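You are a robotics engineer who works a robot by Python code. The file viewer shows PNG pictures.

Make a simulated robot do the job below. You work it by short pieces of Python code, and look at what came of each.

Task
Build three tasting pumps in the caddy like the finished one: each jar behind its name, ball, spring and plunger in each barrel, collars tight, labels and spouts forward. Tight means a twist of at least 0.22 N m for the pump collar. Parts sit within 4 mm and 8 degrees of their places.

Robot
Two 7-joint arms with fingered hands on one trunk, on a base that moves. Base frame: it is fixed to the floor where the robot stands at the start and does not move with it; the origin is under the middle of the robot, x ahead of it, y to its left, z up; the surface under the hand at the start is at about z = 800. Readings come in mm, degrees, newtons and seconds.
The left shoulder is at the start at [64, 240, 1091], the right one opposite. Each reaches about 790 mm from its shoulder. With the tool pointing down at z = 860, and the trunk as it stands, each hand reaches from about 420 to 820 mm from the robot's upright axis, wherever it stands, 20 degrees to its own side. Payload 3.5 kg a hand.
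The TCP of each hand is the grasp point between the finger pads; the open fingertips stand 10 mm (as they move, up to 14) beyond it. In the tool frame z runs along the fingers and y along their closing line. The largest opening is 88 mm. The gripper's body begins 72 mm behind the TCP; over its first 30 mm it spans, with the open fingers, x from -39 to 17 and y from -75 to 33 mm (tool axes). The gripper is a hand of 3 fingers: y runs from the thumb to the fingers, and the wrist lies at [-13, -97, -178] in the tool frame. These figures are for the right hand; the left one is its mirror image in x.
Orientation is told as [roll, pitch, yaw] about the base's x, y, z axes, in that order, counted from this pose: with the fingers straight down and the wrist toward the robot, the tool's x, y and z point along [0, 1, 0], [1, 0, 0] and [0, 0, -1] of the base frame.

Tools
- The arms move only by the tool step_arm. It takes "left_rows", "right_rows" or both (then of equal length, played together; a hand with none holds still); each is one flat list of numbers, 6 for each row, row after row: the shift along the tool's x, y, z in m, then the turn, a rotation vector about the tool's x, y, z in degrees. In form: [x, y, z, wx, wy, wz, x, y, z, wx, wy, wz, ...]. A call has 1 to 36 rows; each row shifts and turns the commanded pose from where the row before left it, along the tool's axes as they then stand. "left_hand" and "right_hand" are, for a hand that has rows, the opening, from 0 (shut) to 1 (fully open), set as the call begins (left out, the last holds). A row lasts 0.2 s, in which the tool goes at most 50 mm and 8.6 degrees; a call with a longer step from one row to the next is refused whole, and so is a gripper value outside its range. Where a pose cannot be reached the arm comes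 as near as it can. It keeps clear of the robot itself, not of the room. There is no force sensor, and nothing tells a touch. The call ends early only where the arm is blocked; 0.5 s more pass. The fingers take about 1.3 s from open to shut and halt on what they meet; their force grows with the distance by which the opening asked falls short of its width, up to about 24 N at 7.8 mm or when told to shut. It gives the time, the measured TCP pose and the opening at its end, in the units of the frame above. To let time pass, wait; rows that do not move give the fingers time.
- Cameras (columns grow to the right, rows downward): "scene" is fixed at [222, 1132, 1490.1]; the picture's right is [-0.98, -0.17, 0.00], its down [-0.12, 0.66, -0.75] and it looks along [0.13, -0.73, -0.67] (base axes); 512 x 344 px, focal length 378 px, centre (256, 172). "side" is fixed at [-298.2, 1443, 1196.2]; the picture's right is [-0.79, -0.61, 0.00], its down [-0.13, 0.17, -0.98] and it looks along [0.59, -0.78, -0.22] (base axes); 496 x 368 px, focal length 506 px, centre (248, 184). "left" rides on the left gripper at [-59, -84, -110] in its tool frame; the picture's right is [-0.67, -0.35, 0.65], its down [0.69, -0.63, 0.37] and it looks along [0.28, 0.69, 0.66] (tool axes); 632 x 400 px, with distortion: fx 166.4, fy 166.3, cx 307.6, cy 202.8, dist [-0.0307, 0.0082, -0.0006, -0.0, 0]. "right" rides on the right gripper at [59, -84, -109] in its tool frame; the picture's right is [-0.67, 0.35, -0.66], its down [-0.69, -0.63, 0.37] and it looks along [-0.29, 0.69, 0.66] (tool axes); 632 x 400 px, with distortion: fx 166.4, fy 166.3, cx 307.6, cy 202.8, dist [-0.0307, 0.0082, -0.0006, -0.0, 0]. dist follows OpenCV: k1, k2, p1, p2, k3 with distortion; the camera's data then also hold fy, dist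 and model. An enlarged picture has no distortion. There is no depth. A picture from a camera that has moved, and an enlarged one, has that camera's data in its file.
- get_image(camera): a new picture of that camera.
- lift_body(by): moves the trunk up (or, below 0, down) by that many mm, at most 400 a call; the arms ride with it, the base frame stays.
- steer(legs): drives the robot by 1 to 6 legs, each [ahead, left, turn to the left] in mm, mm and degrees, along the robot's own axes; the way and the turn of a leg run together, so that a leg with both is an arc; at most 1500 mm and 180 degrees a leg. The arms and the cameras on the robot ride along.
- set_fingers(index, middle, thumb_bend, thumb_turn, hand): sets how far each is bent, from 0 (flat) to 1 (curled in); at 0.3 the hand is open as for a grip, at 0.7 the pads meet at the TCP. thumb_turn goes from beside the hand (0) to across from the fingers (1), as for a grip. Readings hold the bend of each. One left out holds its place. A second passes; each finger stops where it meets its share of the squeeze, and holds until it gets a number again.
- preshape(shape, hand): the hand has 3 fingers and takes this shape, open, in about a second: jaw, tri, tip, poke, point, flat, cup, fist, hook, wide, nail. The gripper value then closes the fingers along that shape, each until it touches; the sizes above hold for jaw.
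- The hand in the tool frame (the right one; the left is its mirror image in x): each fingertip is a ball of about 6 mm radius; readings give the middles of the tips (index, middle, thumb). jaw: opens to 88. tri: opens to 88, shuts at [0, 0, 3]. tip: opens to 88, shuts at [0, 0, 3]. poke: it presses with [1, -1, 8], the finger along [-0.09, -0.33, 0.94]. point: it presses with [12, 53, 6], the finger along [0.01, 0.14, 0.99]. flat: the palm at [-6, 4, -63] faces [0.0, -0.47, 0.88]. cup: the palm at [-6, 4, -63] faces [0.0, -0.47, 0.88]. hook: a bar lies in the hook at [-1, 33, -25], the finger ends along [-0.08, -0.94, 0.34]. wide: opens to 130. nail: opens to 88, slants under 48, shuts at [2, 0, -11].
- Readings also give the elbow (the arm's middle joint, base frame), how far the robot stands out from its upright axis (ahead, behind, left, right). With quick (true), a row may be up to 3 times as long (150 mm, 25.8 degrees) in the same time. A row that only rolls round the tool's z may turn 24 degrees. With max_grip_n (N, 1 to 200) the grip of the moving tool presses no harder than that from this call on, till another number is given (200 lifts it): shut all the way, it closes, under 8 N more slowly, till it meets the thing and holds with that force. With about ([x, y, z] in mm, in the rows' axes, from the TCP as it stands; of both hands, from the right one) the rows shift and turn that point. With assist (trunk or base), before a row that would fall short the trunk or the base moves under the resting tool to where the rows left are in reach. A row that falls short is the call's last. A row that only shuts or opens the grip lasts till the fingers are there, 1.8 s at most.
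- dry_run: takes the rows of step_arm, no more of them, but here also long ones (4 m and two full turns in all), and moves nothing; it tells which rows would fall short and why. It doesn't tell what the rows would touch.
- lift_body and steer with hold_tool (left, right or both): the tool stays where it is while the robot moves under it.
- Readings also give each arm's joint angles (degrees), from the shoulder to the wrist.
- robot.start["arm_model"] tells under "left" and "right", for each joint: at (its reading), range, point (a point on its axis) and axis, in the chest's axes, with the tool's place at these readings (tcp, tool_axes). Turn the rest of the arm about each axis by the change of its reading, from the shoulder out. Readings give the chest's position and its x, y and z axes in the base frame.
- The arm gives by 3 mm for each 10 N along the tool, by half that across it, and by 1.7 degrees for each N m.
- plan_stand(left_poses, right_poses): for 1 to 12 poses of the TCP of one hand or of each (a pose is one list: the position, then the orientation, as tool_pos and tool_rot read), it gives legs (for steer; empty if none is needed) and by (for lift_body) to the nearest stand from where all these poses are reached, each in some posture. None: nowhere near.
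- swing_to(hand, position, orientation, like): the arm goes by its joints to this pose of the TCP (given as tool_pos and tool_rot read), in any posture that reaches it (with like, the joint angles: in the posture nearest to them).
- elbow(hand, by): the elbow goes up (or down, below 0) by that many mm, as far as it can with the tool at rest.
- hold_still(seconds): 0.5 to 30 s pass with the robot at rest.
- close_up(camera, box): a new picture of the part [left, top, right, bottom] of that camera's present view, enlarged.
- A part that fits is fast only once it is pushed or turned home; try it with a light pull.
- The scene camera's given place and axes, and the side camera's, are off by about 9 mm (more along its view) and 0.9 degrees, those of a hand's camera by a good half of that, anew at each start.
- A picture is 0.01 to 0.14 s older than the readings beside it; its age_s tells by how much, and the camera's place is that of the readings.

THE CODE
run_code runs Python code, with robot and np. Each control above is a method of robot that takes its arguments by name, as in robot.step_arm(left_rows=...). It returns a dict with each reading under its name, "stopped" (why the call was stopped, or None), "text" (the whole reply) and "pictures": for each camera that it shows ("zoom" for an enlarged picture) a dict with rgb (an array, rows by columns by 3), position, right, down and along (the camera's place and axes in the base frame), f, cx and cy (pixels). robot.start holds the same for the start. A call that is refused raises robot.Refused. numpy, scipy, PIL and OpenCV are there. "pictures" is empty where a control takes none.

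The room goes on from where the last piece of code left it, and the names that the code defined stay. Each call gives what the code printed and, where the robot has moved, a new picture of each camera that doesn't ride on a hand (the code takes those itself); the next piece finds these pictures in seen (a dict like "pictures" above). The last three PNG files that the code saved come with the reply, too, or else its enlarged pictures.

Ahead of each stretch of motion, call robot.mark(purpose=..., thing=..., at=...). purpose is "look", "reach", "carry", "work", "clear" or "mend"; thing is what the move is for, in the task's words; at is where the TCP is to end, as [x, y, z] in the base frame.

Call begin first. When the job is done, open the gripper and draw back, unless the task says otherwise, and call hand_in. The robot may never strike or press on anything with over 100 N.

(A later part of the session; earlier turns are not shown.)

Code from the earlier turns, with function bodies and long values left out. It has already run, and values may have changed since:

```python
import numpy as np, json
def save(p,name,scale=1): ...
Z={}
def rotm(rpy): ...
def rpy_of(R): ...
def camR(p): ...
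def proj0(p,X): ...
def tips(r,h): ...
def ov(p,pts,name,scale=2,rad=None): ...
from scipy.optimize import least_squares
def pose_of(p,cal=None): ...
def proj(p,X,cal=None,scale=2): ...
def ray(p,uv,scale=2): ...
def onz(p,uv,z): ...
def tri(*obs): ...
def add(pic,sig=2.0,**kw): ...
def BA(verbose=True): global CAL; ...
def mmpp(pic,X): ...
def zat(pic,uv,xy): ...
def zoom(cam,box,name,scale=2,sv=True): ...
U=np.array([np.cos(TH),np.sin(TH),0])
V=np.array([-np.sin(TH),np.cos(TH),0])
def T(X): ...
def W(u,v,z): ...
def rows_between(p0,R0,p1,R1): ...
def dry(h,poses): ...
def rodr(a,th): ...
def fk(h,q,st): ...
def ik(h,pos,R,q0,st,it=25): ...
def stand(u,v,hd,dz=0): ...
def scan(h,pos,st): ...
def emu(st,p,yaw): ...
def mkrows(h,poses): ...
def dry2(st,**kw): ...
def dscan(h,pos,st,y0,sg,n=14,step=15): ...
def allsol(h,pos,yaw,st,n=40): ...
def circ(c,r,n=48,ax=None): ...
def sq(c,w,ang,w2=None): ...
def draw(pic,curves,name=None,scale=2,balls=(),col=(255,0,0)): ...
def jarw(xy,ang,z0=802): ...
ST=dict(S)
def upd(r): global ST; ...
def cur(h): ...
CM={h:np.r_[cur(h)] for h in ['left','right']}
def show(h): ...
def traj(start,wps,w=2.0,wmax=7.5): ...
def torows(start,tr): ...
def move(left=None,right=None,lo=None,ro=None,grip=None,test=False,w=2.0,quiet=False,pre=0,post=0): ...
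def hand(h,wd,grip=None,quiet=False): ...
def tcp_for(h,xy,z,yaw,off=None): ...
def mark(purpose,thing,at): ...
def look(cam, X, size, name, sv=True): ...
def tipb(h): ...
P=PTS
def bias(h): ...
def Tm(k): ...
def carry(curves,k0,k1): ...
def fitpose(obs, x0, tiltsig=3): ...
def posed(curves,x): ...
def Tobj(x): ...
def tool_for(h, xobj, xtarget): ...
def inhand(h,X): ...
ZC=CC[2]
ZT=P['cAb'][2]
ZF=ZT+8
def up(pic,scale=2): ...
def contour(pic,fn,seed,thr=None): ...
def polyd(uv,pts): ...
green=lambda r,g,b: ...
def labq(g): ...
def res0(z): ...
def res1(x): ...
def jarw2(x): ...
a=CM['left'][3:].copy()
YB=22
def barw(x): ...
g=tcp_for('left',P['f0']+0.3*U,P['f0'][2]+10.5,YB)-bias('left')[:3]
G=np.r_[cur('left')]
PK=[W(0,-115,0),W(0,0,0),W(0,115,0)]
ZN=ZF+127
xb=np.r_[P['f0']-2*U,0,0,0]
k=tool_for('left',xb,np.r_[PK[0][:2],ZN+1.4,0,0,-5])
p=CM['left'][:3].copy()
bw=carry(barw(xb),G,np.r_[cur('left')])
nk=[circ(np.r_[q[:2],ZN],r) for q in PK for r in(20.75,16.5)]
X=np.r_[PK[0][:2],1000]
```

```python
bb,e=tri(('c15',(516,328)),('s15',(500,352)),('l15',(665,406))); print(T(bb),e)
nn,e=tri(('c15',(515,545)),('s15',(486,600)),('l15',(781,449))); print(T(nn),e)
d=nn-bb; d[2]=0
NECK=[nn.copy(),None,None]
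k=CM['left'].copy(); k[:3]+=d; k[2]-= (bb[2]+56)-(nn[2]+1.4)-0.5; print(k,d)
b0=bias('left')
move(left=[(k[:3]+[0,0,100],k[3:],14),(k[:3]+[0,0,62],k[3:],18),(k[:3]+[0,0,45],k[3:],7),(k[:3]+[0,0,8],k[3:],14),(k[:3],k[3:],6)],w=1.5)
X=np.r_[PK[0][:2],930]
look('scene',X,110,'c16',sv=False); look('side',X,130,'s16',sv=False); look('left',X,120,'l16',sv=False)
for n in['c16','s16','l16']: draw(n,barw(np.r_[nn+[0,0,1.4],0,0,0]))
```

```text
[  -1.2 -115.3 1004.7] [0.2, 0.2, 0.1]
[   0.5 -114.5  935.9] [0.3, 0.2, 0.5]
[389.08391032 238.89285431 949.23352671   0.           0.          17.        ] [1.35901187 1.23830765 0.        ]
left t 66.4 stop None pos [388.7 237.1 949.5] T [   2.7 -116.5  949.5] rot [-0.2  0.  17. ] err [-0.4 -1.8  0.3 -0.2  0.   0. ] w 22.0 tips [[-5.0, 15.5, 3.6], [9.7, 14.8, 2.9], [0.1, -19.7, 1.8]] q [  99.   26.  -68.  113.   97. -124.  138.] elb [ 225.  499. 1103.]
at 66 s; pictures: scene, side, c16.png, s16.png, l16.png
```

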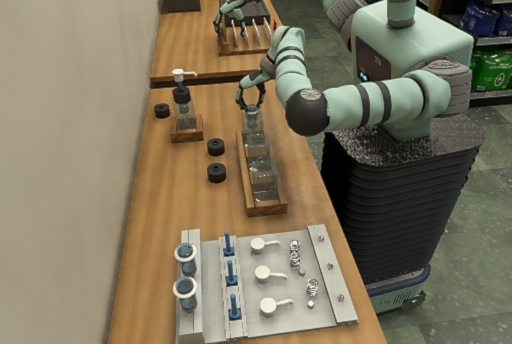

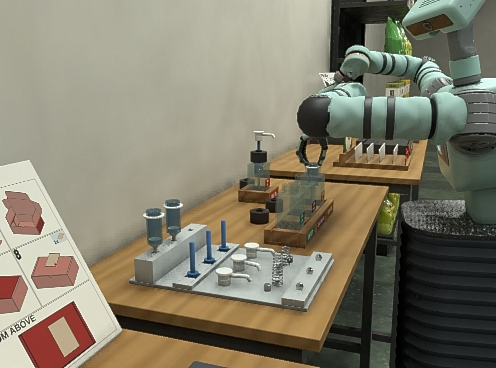

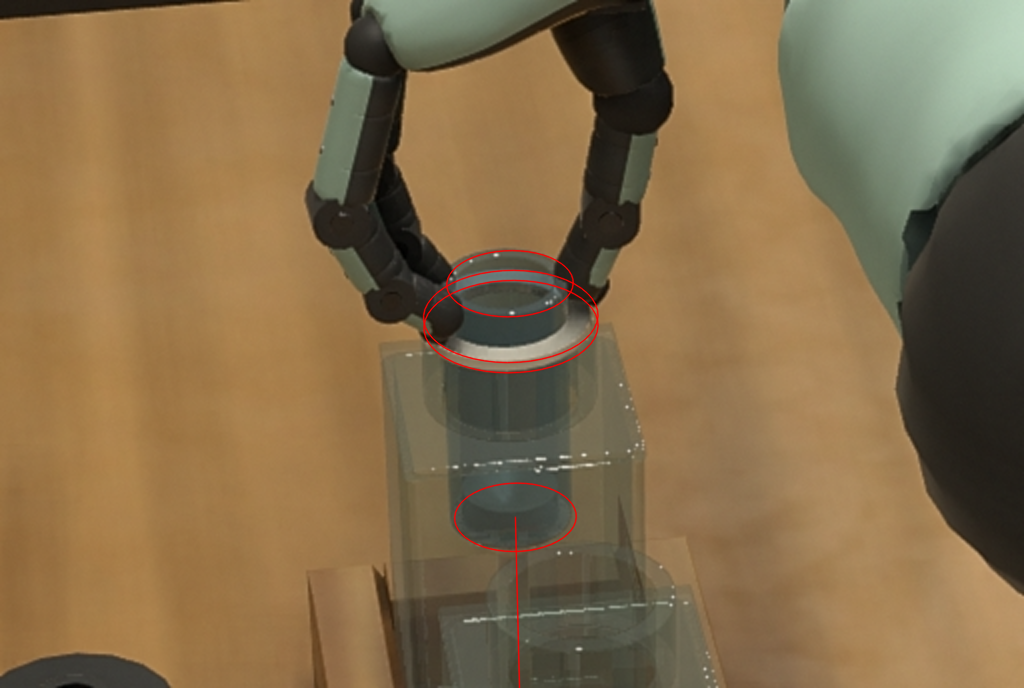

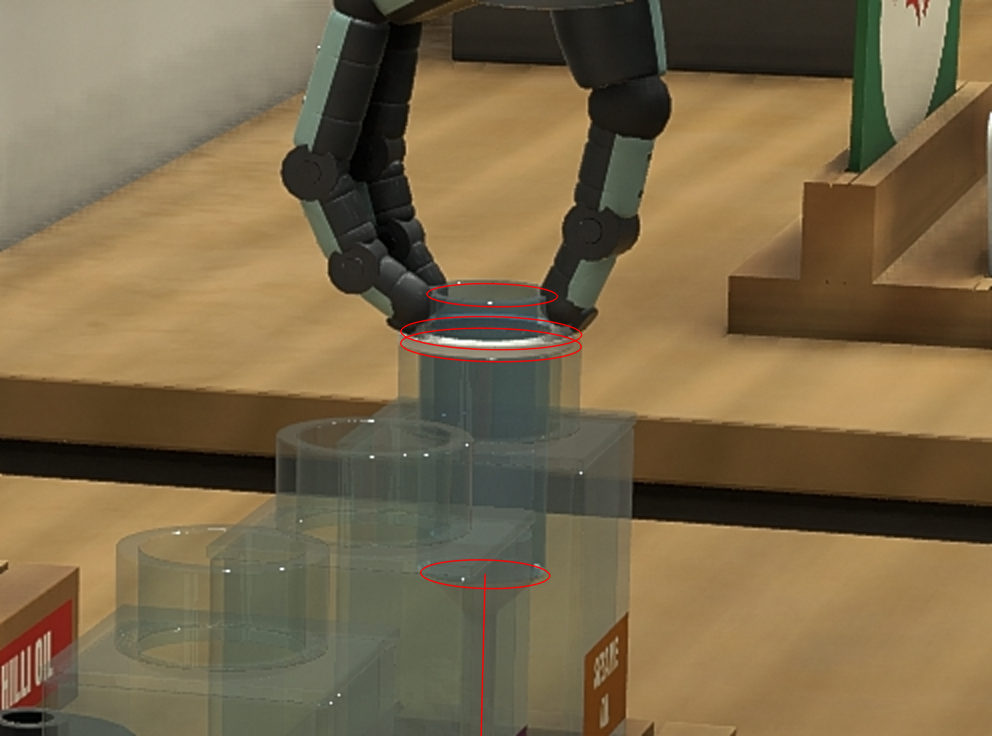

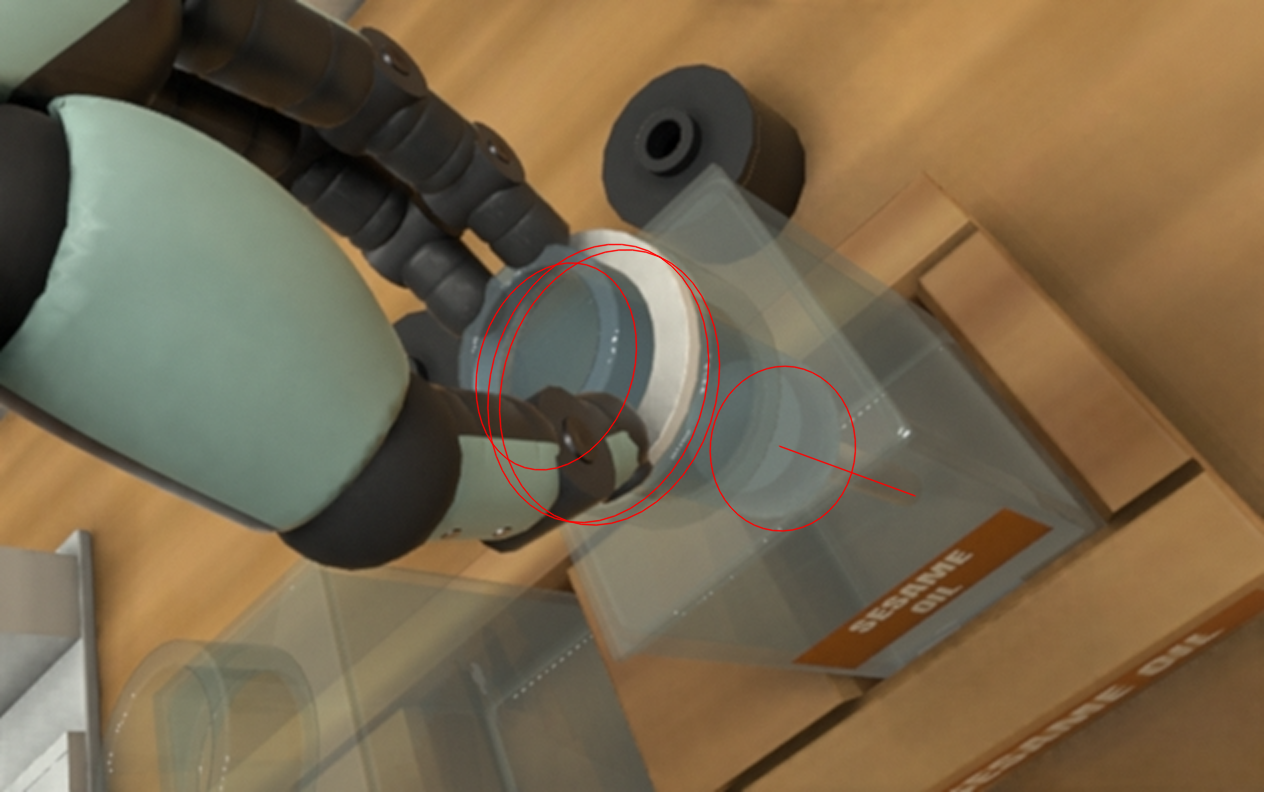

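```python
MB={'left':np.array([0.1,-1.2,-0.15,0,0,0]),'right':np.array([-0.7,-0.8,1.0,0,0,0])}
def estp(h):
    k=CM[h]+0.5*(bias(h)+MB[h]); k[3:]=CM[h][3:]+0.4*bias(h)[3:]; return k
_look0=look
def look(cam,X,size,name,sv=True):
    p=_look0(cam,X,size,name,sv)
    if cam in('left','right'):
        M=Tm(estp(cam))@np.linalg.inv(Tm(np.r_[cur(cam)]))
        p['position']=M[:3,:3]@p['position']+M[:3,3]; p['_R']=M[:3,:3]@camR(p)
    return p
def shift_for(h,xobj,xtarget):
    M=Tobj(xtarget)@np.linalg.inv(Tobj(xobj))@Tm(CM[h]+MB[h]); k=np.r_[M[:3,3],rpy_of(M[:3,:3])]-MB[h]
    k[5]=CM[h][5]+(k[5]-CM[h][5]+180)%360-180; return k
def fetch_barrel(i,n):
    global G,xb
    p=CM['left'][:3].copy(); a=CM['left'][3:].copy()
    mark('clear','barrel',p+[0,0,30]); hand('left',46,quiet=True)
    f=P['f%d'%i]; g=tcp_for('left',f,f[2]+10.5,YB,[1.3,-1.7,0])-MB['left'][:3]
    mark('reach','barrel',g)
    move(left=[(p+[0,0,35],a,18),(g+[0,0,50]-40*V,YB,42),(g+[0,0,30],YB,22),(g,YB,11)])
    hand('left',0,grip=10)
    G=estp('left'); xb=np.r_[f,0,0,0]
    k=shift_for('left',xb,np.r_[PK[i][:2],ZN+1.4,0,0,-5])
    mark('carry','barrel',k[:3]); p=CM['left'][:3].copy()
    mid=p+(k[:3]-p)*0.35; mid[2]=1082
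    move(left=[(p+[0,0,55],YB,14),(p+[0,0,90],YB,25),(mid,20,36),(k[:3]+[0,0,136],k[3:],38),(k[:3]+[0,0,126],k[3:],8)])
    bw=carry(barw(xb),G,estp('left')); X=np.r_[PK[i][:2],1000]
    look('scene',X,190,'c'+n,sv=False); look('side',X,200,'s'+n,sv=False); look('left',X+[0,0,20],170,'l'+n,sv=False)
    for c in 'csl': draw(c+n,bw+nk)
fetch_barrel(1,'17')
```

```text
left t 72.2 stop None pos [430.6 738.7 939.3] T [188.2 351.4 939.3] rot [-0.3  0.1 21.9] err [ 0.1  0.3  0.5 -0.3  0.1 -0.1] w 45.6 tips [[-5.0, 28.8, 2.6], [10.6, 28.8, 4.0], [0.0, -30.0, 3.7]] q [ 69.  60. -31.  70.  86. -84.  39.] elb [  64.  651. 1043.]
left t 74.6 stop None pos [432.2 735.9 940.4] T [188.9 348.3 940.4] rot [-0.2 -0.1 21.9] err [ 1.7 -2.5  1.6 -0.2 -0.1 -0.1] w 22.1 tips [[-4.4, 15.4, 3.6], [9.9, 16.1, 3.8], [-0.3, -20.7, 3.5]] q [ 69.  60. -31.  70.  86. -84.  39.] elb [  64.  651. 1043.]
left t 79.9 stop None pos [ 353.   347.5 1075.5] T [   0.6   -0.5 1075.5] rot [-0.1  0.  16.8] err [-1.2 -0.8  1.5 -0.1  0.  -0.2] w 19.6 tips [[-5.3, 16.8, 4.1], [9.6, 12.0, 3.3], [-0.3, -18.3, 1.7]] q [ 108.   52.  -57.  120.  118. -121.  124.] elb [ 142.  590. 1189.]
at 80 s; pictures: scene, side, c17.png, s17.png, l17.png
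```

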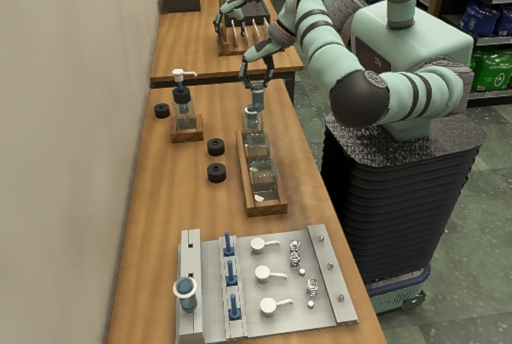

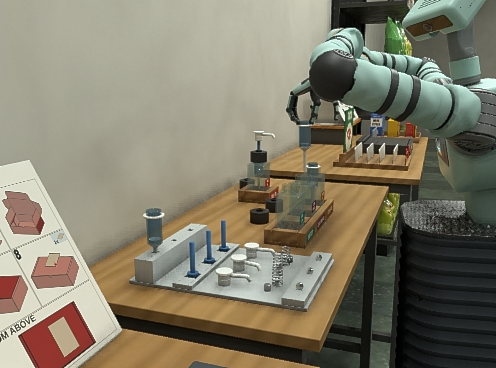

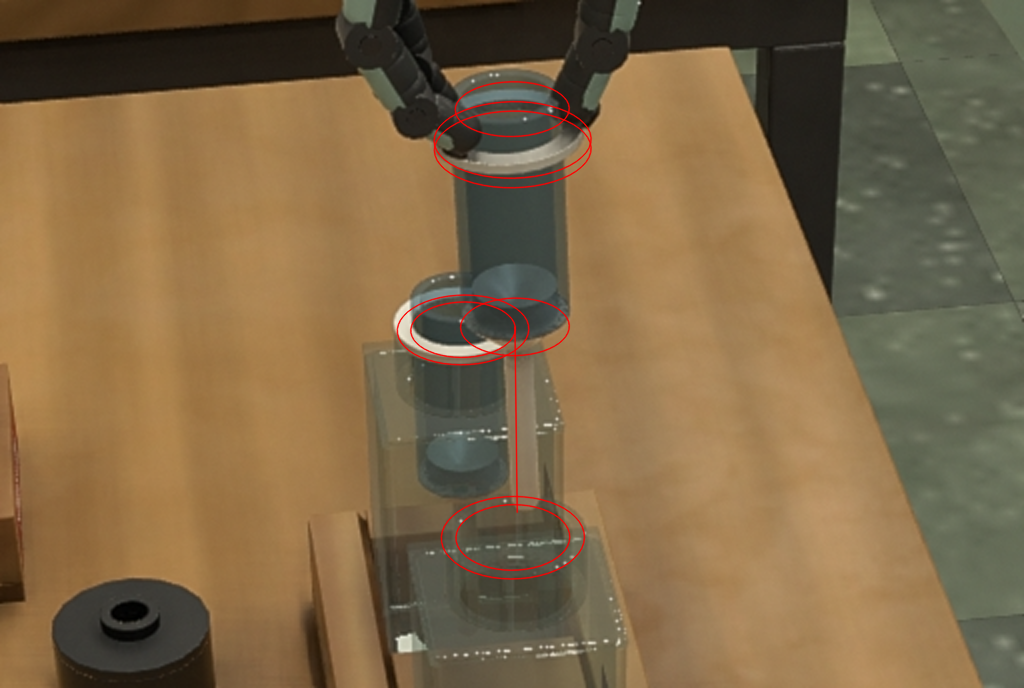

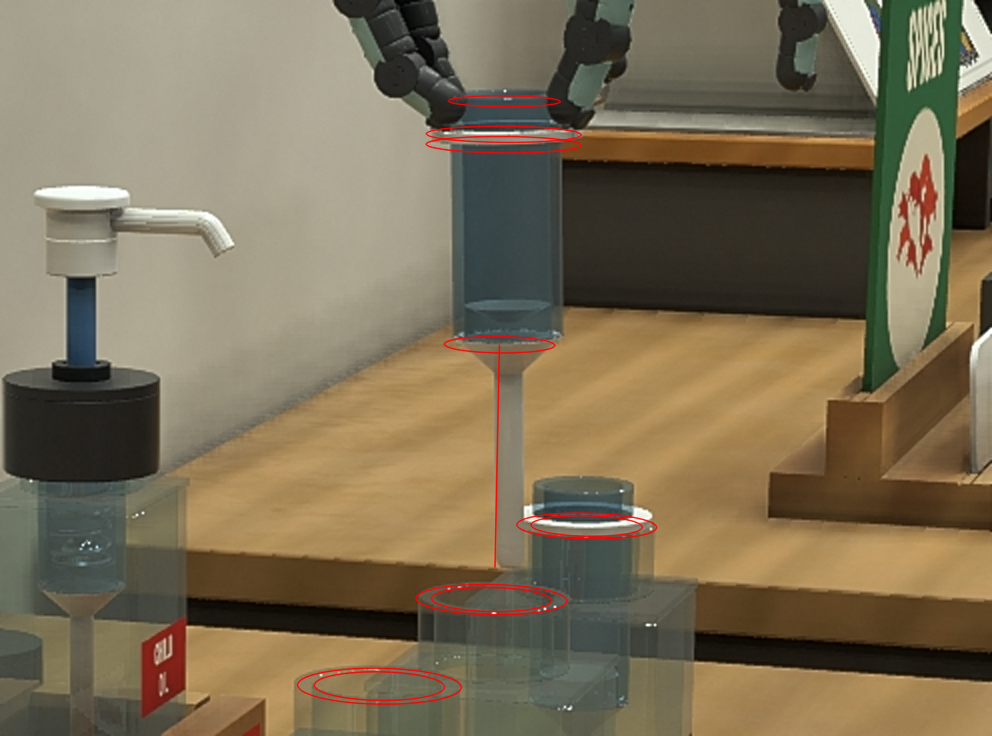

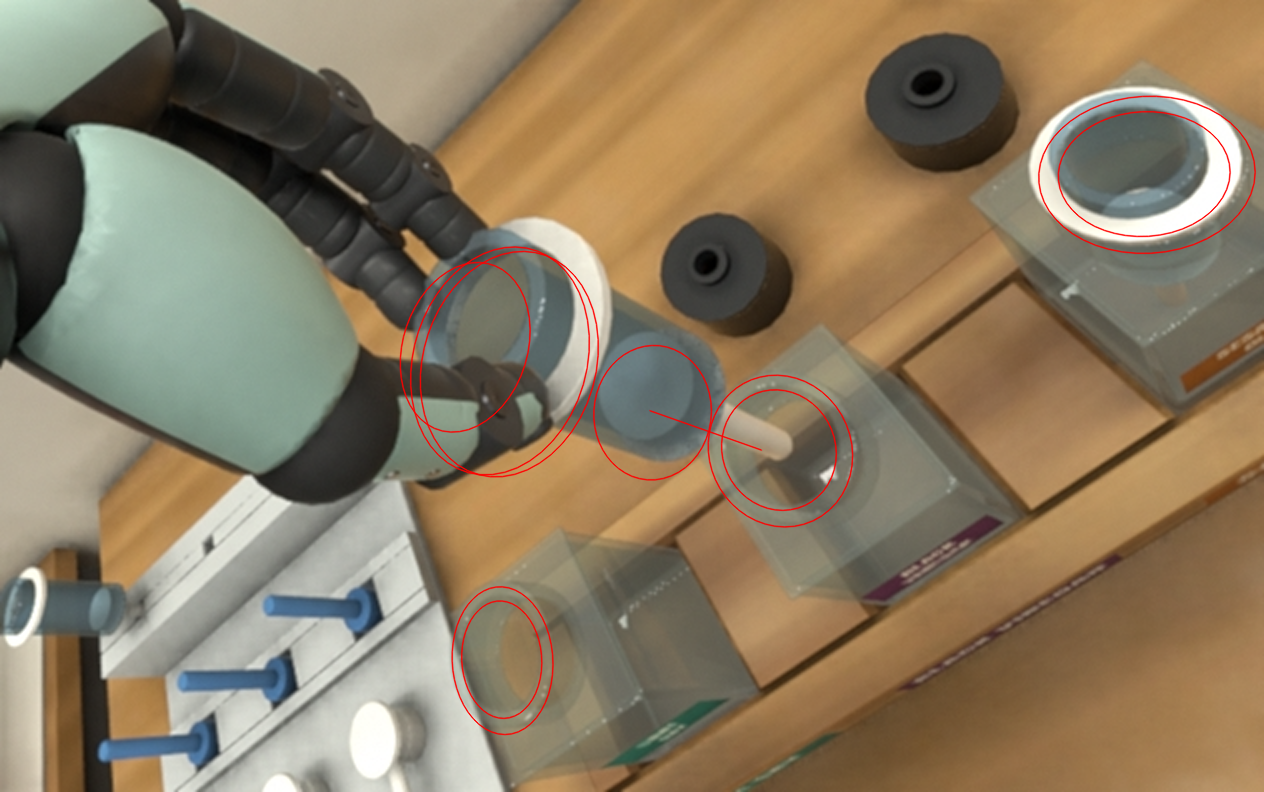

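```python
def fitaxis(obs,x0,tiltsig=6):
    def res(z):
        x=np.r_[z,0]; return np.r_[np.concatenate([(proj(Z[p],posed([np.array([[0,0,h]],float)],x)[0])[0]-uv)/s for p,h,uv,s in obs]),z[3:5]/tiltsig]
    s=least_squares(res,x0[:5],loss='soft_l1'); x=np.r_[s.x,0]; print('axis',T(x[:3]),x[3:5].round(1),'res',np.abs(s.fun[:-2]).max().round(1)); return x
def axobs(n,**kw):
    o=[]
    for h,uvs in kw.values():
        o+=[(c+n,h,uv,2.5) for c,uv in zip('csl',uvs) if uv is not None]
    return o
x=fitaxis(axobs('17',a=(10.3,[(507,95),(506,94),(481,313)]),b=(-56,[(516,315),(508,338),(665,395)]),c=(-117,[(524,506),(511,566),(777,443)])),np.r_[PK[1][:2],1063,0,0])
nn,e=tri(('c17',(513,537)),('s17',(493,599)),('l17',(782,450))); print(T(nn),e); NECK[1]=nn
def lower_barrel(x,nn,n):
    k=shift_for('left',x,np.r_[nn+[0,0,1.4+0.3],0,0,0]); print(k)
    move(left=[(k[:3]+[0,0,100],k[3:],14),(k[:3]+[0,0,62],k[3:],18),(k[:3]+[0,0,45],k[3:],7),(k[:3]+[0,0,8],k[3:],14),(k[:3],k[3:],6)],w=1.5)
    X=nn-[0,0,5]
    look('scene',X,110,'c'+n,sv=False); look('side',X,130,'s'+n,sv=False)
    for c in 'cs': draw(c+n,barw(np.r_[nn+[0,0,1.4],0,0,0]))
lower_barrel(x,nn,'18')
```

```text
axis [  -0.2   -5.1 1064. ] [0.5 1.9] res 3.2
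[ -0.5  -0.9 935.5] [0.4, 0.4, 0.6]
[352.36908059 352.32910895 947.15390919  -1.02383211  -1.69286711  17.02322544]
left t 82.7 stop None pos [353.  350.6 947.9] T [  1.5   2.5 947.9] rot [-1.2 -1.8 16.8] err [ 0.6 -1.7  0.7 -0.2 -0.1 -0.2] w 20.1 tips [[-3.3, 16.3, 2.8], [10.3, 11.4, 3.0], [-1.0, -19.4, 1.5]] q [  89.   49.  -62.  130.   92. -116.  127.] elb [ 143.  603. 1094.]
at 83 s; pictures: scene, side, c18.png, s18.png
```

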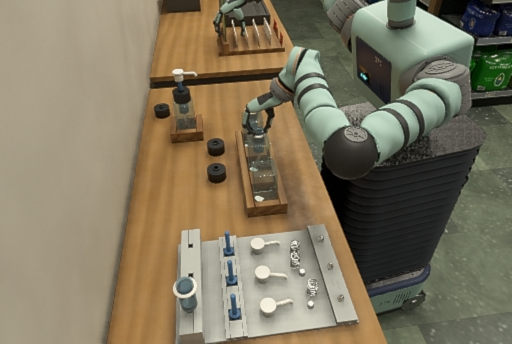

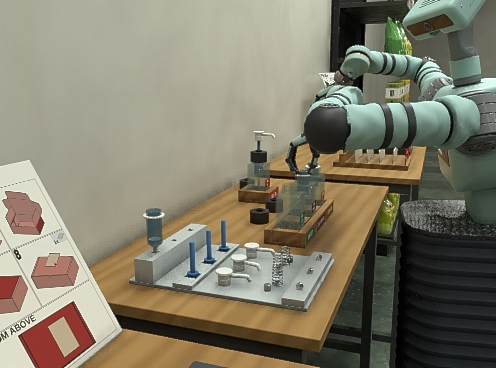

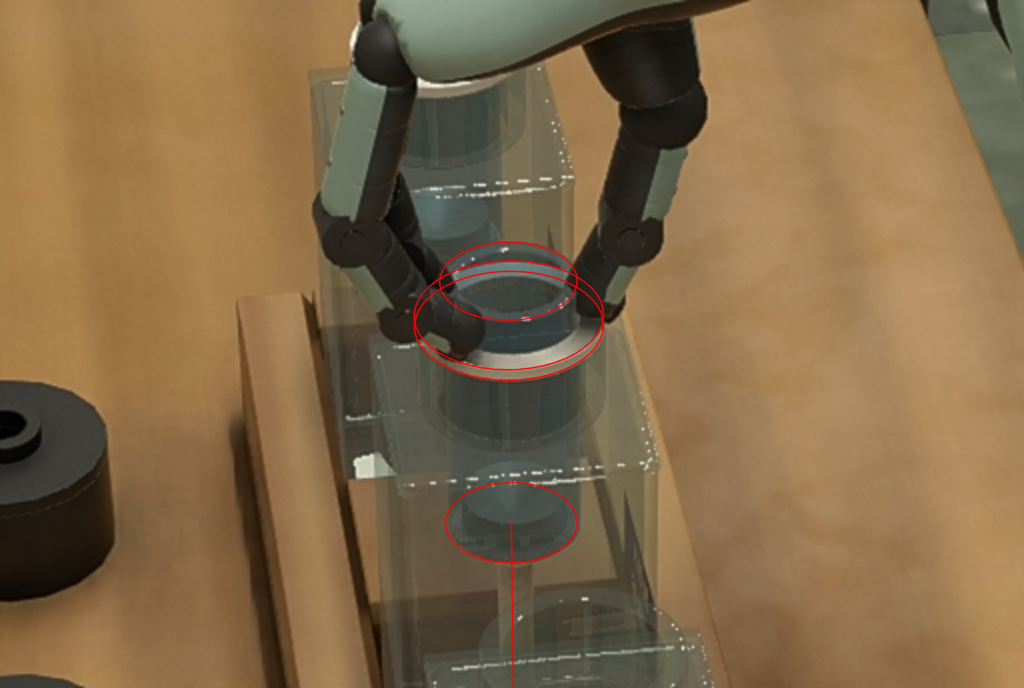

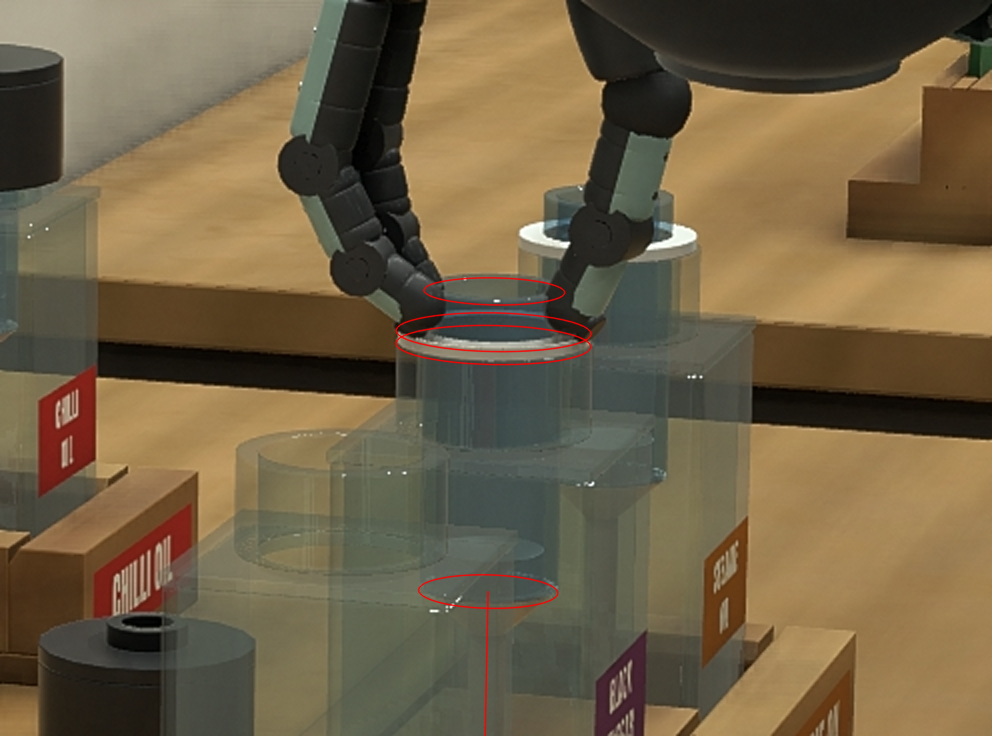

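```python
fetch_barrel(2,'19')
```

```text
left t 89.1 stop None pos [409.7 807.2 938.2] T [188.1 423.  938.2] rot [ 0.   0.  21.8] err [ 0.8 -3.1 -0.6  0.   0.  -0.2] w 46.6 tips [[-5.5, 29.2, 3.3], [9.1, 29.5, 2.9], [0.2, -29.3, 3.4]] q [ 72.  62. -34.  54.  92. -78.  22.] elb [  62.  652. 1064.]
left t 90.8 stop None pos [409.9 807.2 938.7] T [188.3 423.  938.7] rot [ 0.  -0.1 21.7] err [ 1.  -3.1 -0.1  0.  -0.1 -0.3] w 22.8 tips [[-4.9, 16.3, 3.0], [8.9, 18.9, 3.9], [0.5, -18.4, 3.2]] q [ 72.  62. -34.  54.  92. -78.  22.] elb [  62.  652. 1064.]
left t 95.7 stop None pos [ 321.4  457.5 1074.7] T [   2.2  113.9 1074.7] rot [-0.2  0.  17.1] err [ 0.5 -0.8  0.7 -0.2  0.   0.1] w 21.0 tips [[-5.4, 15.5, 3.8], [9.2, 15.5, 2.6], [0.5, -18.4, 3.2]] q [  96.   73.  -48.  126.  116. -112.  104.] elb [  47.  652. 1169.]
at 96 s; pictures: scene, side, c19.png, s19.png, l19.png
```

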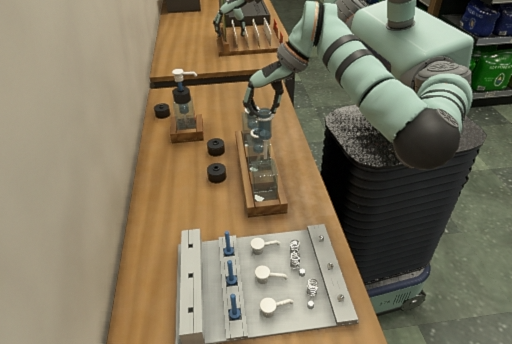

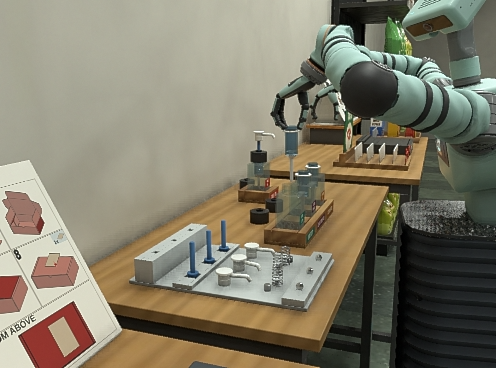

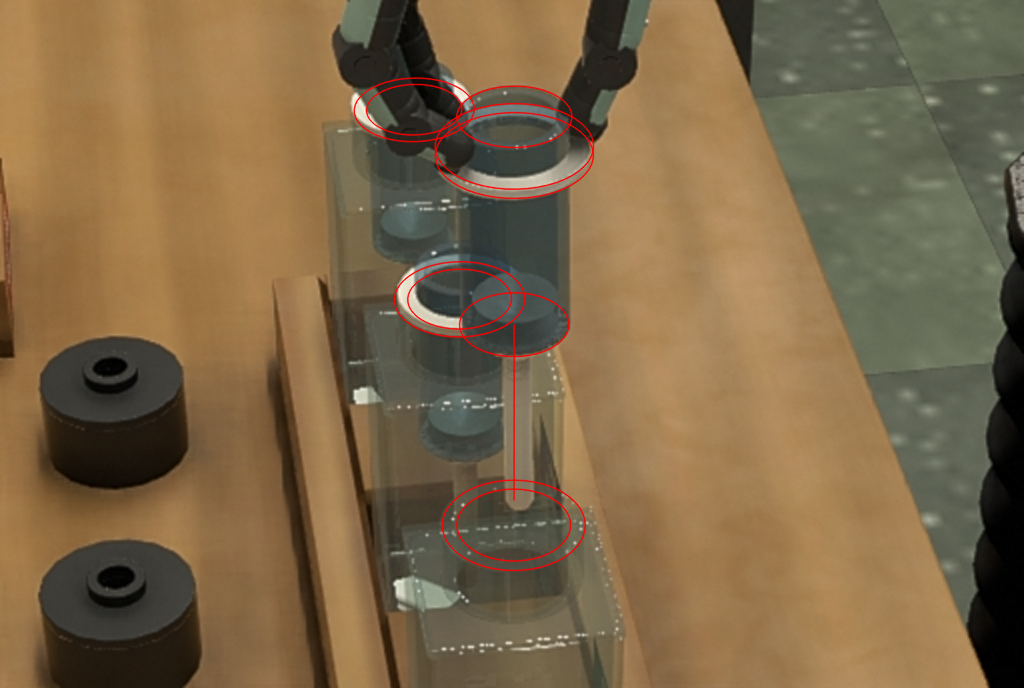

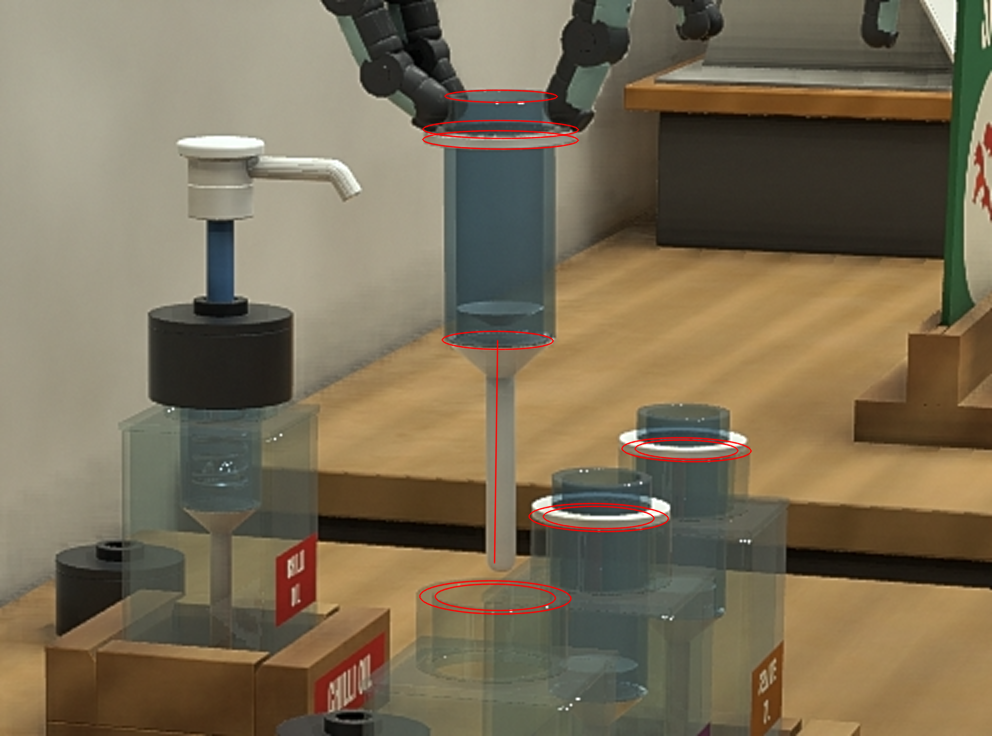

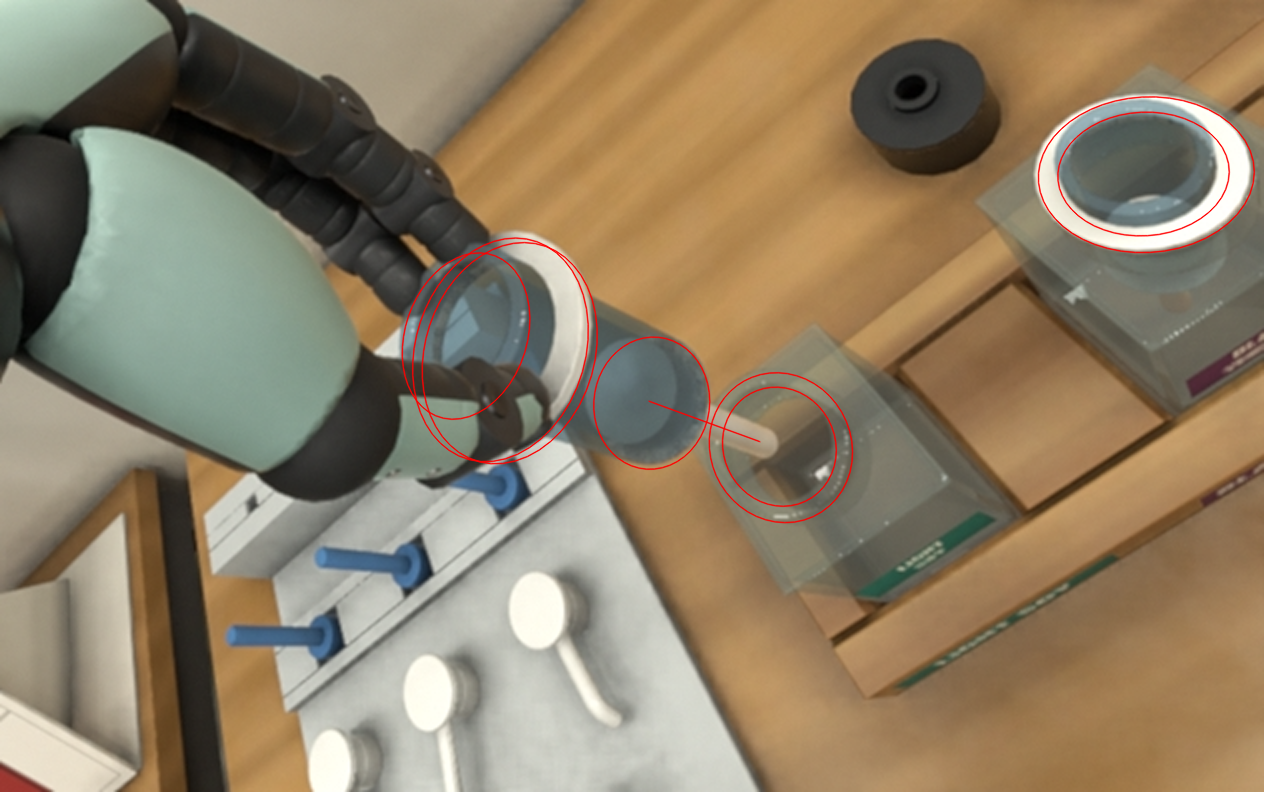

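```python
x=fitaxis(axobs('19',a=(10.3,[(513,116),(500,96),(464,332)]),b=(-56,[(516,325),(500,341),(650,401)]),c=(-117,[(519,501),(501,566),(762,441)])),np.r_[PK[2][:2],1063,0,0])
nn,e=tri(('c19',(511,526)),('s19',(492,597)),('l19',(774,447))); print(T(nn),e); nn[2]=935.7; NECK[2]=nn
lower_barrel(x,nn,'20')
```

```text
axis [   0.3  115.9 1063.4] [-0.2  0.7] res 2.0
[  0.5 115.9 936. ] [0.4, 0.1, 0.5]
[320.94869811 458.36413536 948.02024461   0.01554903  -0.71262766  16.99858464]
left t 98.2 stop None pos [322.  456.7 949. ] T [  2.5 113.  949. ] rot [-0.2 -0.8 17.2] err [ 1.1 -1.7  1.  -0.2 -0.1  0.2] w 20.9 tips [[-5.4, 15.5, 3.8], [9.2, 15.5, 2.6], [0.5, -18.4, 3.2]] q [  76.   69.  -51.  134.   91. -104.  106.] elb [  42.  662. 1090.]
at 98 s; pictures: scene, side, c20.png, s20.png
```

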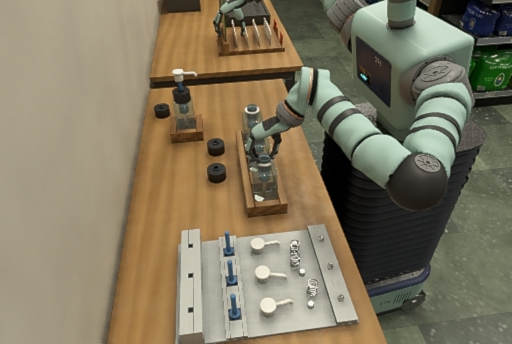

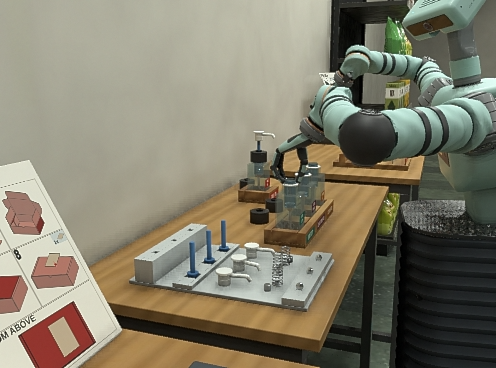

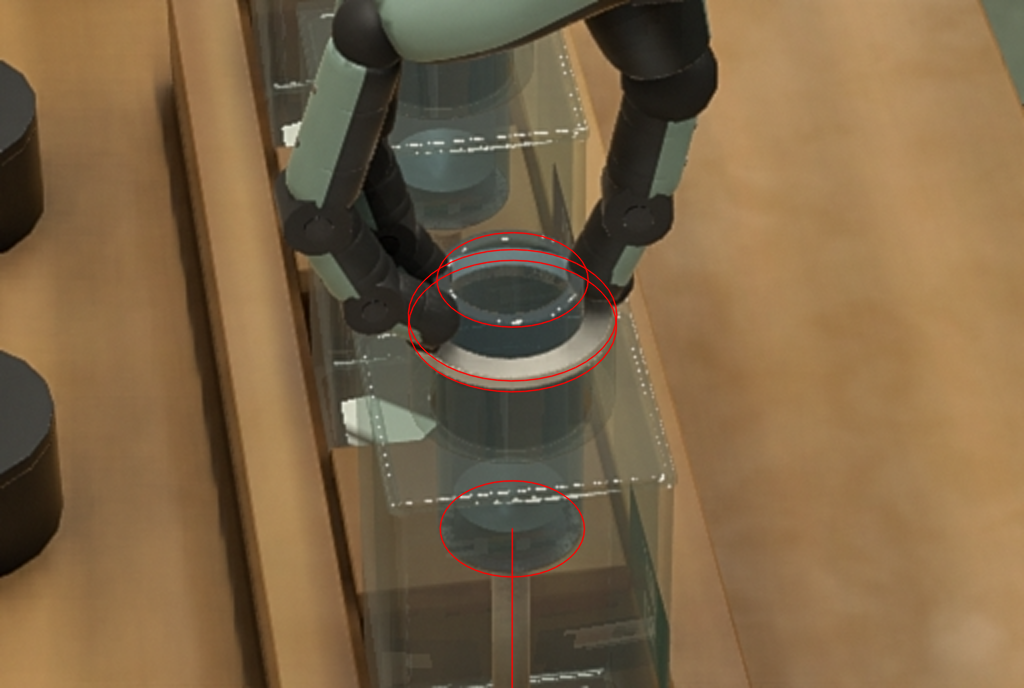

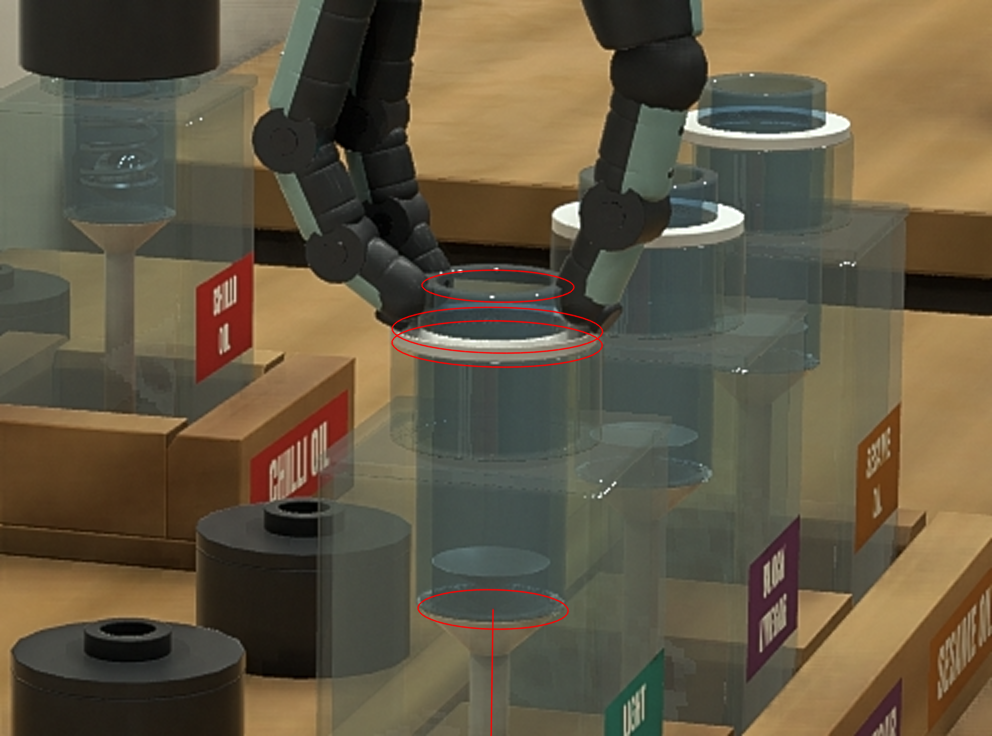

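```python
p=CM['left'][:3].copy(); a=CM['left'][3:].copy()
mark('clear','barrel',p+[0,0,30]); hand('left',42,quiet=True)
YA=17
g=tcp_for('left',P['b0'],830.6,YA,[1.7,0,0])-MB['left'][:3]
mark('reach','ball',g)
move(left=[(p+[0,0,32],a,18),(g+[0,0,135]-70*V+30*U,YA,36),(g+[0,0,60],YA,30),(g+[0,0,24],YA,14)])
X=P['b0']; bs=[(P['b%d'%i],7) for i in range(3)]
look('scene',X+[0,0,10],100,'c21',sv=False); look('side',X+[0,0,10],100,'s21',sv=False); look('left',X,130,'l21',sv=False)
def tipe(h):
    k=estp(h); return [(k[:3]+rotm(k[3:])@np.array(t),5.5) for t in ST[h+'_fingertips']]
for c in 'csl': draw(c+'21',[],balls=bs+tipe('left'))
```

```text
left t 103.0 stop None pos [171.8 582.3 854.9] T [-104.8  276.7  854.9] rot [ 0.  -0.1 17. ] err [-0.4  0.6  0.1  0.  -0.1  0. ] w 42.6 tips [[-5.2, 26.9, 3.1], [8.6, 26.6, 2.7], [-0.1, -28.3, 2.9]] q [ -4.  66.  14. 141.  78. -88.  60.] elb [-202.  621.  972.]
at 103 s; pictures: scene, side, c21.png, s21.png, l21.png
```

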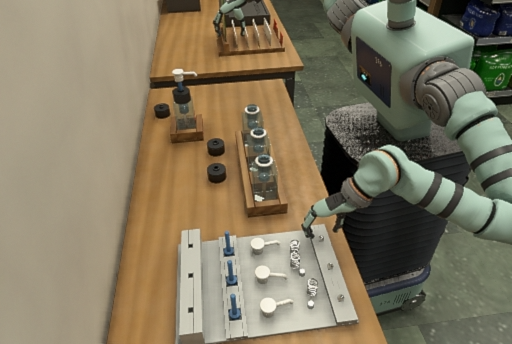

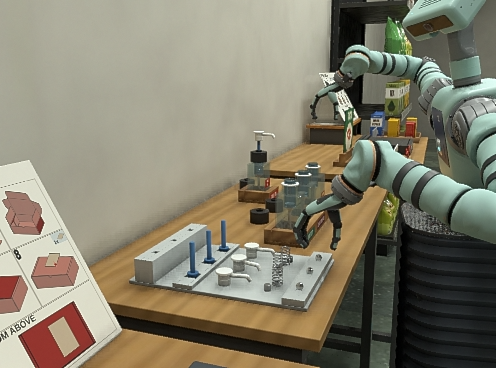

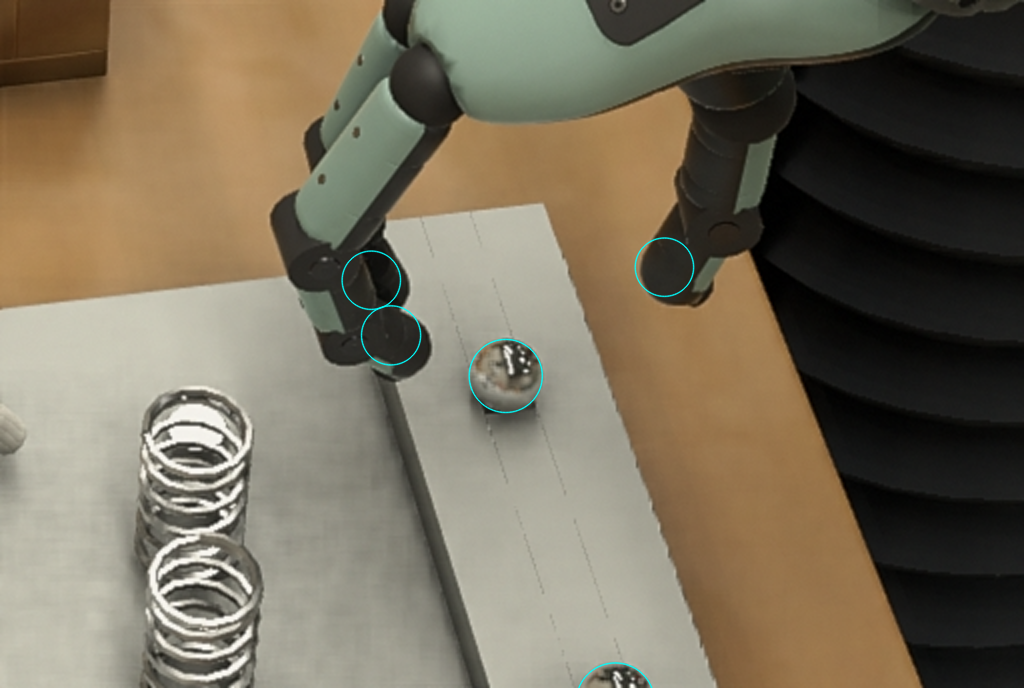

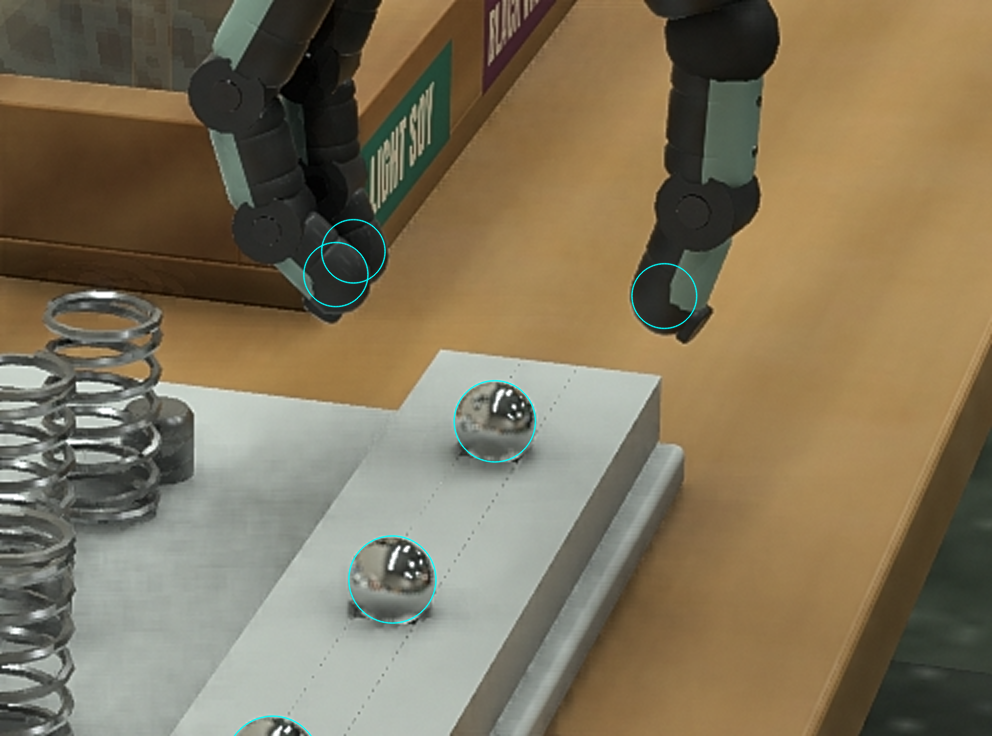

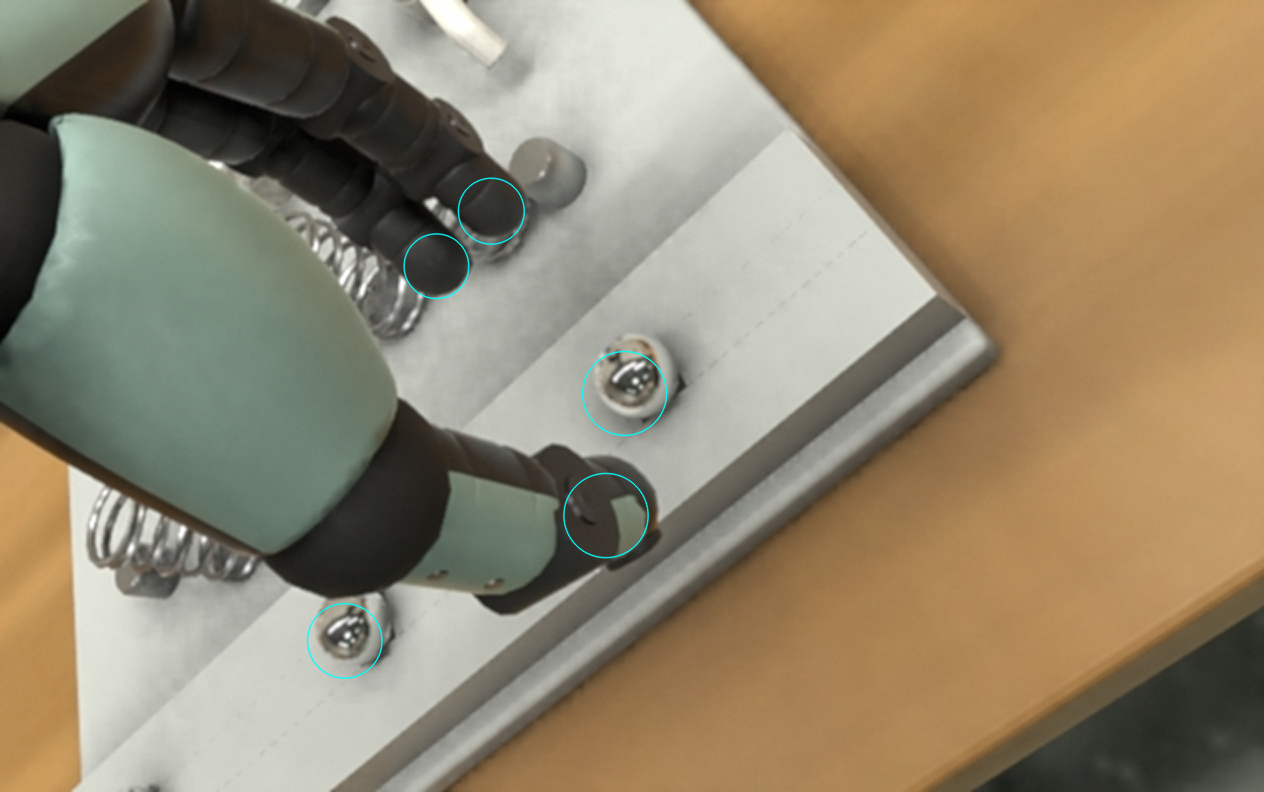

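```python
def hand_off(h,fixed=(),own=(),prior=(2,2,1.2)):
    # fixed: (pic, tip index, uv); own: (pic, world point, uv). returns true minus estp
    k=estp(h); tp=[k[:3]+rotm(k[3:])@np.array(t) for t in ST[h+'_fingertips']]
    def res(d):
        o=[(proj(Z[p],tp[i]+d)[0]-uv)*mmpp(p,tp[i])/0.8 for p,i,uv in fixed]
        o+=[(proj(Z[p],np.array(X)-d)[0]-uv)*mmpp(p,X)/0.7 for p,X,uv in own]
        return np.r_[np.concatenate(o),d/np.array(prior)]
    s=least_squares(res,np.zeros(3)); d=s.x
    print('off (uvz)',np.round([d@U,d@V,d[2]],1),'true-CM',(k[:3]+d-CM[h][:3]).round(1),'reading-CM',bias(h)[:3].round(1),'res',s.fun[:-3].round(1)); return d
f=[('c21',1,(400,344)),('s21',1,(338,281)),('c21',2,(667,271)),('s21',2,(663,297))]
o=[('l21',P['b0'],(636,377)),('l21',P['b1'],(352,631))]
hand_off('left',f); hand_off('left',own=o); d=hand_off('left',f,o)
print('rail',tri(('c21',(543,204)),('s21',(661,377)),('l21',(938,293))),tri(('c21',(543,204)),('s21',(661,377))))
```

```text
off (uvz) [-0.5  1.4 -0.1] true-CM [-1.1  0.9 -0.1] reading-CM [-0.4  0.6  0.1] res [-1.  -0.6 -0.2 -0.6  0.5  0.5  0.6  0.6]
off (uvz) [-0.6  2.7 -0.1] true-CM [-1.6  2.1 -0.1] reading-CM [-0.4  0.6  0.1] res [-0.4  0.8  0.2 -0.4]
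off (uvz) [-0.7  2.3  0.3] true-CM [-1.5  1.7  0.3] reading-CM [-0.4  0.6  0.1] res [-0.5 -0.1 -0.3 -0.7  1.1  1.   0.6  0.5 -0.6  1.2  0.2 -0. ]
rail (array([166.84425813, 530.84606386, 819.87764492]), [1.6, 0.1, 1.6]) (array([165.65760801, 532.78789218, 820.74936184]), [0.2, 0.2])
at 103 s; pictures: none, as the robot has not moved
```

```python
e_true=np.array([-1.3,1.4,0.1])
def estp(h):
    k=CM[h]+0.85*bias(h)+0.15*MB[h]; k[3:]=CM[h][3:]+0.5*bias(h)[3:]; return k
g=tcp_for('left',P['b0'],831.2,YA,[1.7,0,0])-e_true
move(left=[(g,YA,7)],lo=25,w=1.5)
hand('left',0,grip=5)
X=P['b0']
look('scene',X+[0,0,5],80,'c22'); look('side',X+[0,0,5],80,'s22'); look('left',X,90,'l22')
```

```text
left t 104.5 stop None pos [173.6 579.4 830.5] T [-103.9  273.4  830.5] rot [-0.1 -0.2 17. ] err [-0.   0.3 -0.6 -0.1 -0.2  0. ] w 23.4 tips [[-5.4, 18.8, 3.6], [9.0, 18.2, 3.3], [-0.2, -19.1, 2.9]] q [ -4.  63.   9. 140.  72. -86.  58.] elb [-204.  610.  950.]
left t 105.6 stop None pos [174.  579.2 830.8] T [-103.6  273.1  830.8] rot [-0.1 -0.2 17. ] err [ 0.4  0.1 -0.3 -0.1 -0.2  0. ] w 5.4 tips [[-4.8, 8.1, 3.7], [7.9, 9.2, 2.4], [0.5, -10.8, 2.1]] q [ -4.  63.   9. 140.  72. -86.  58.] elb [-204.  610.  950.]
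at 106 s; pictures: scene, side, c22.png, s22.png, l22.png
```

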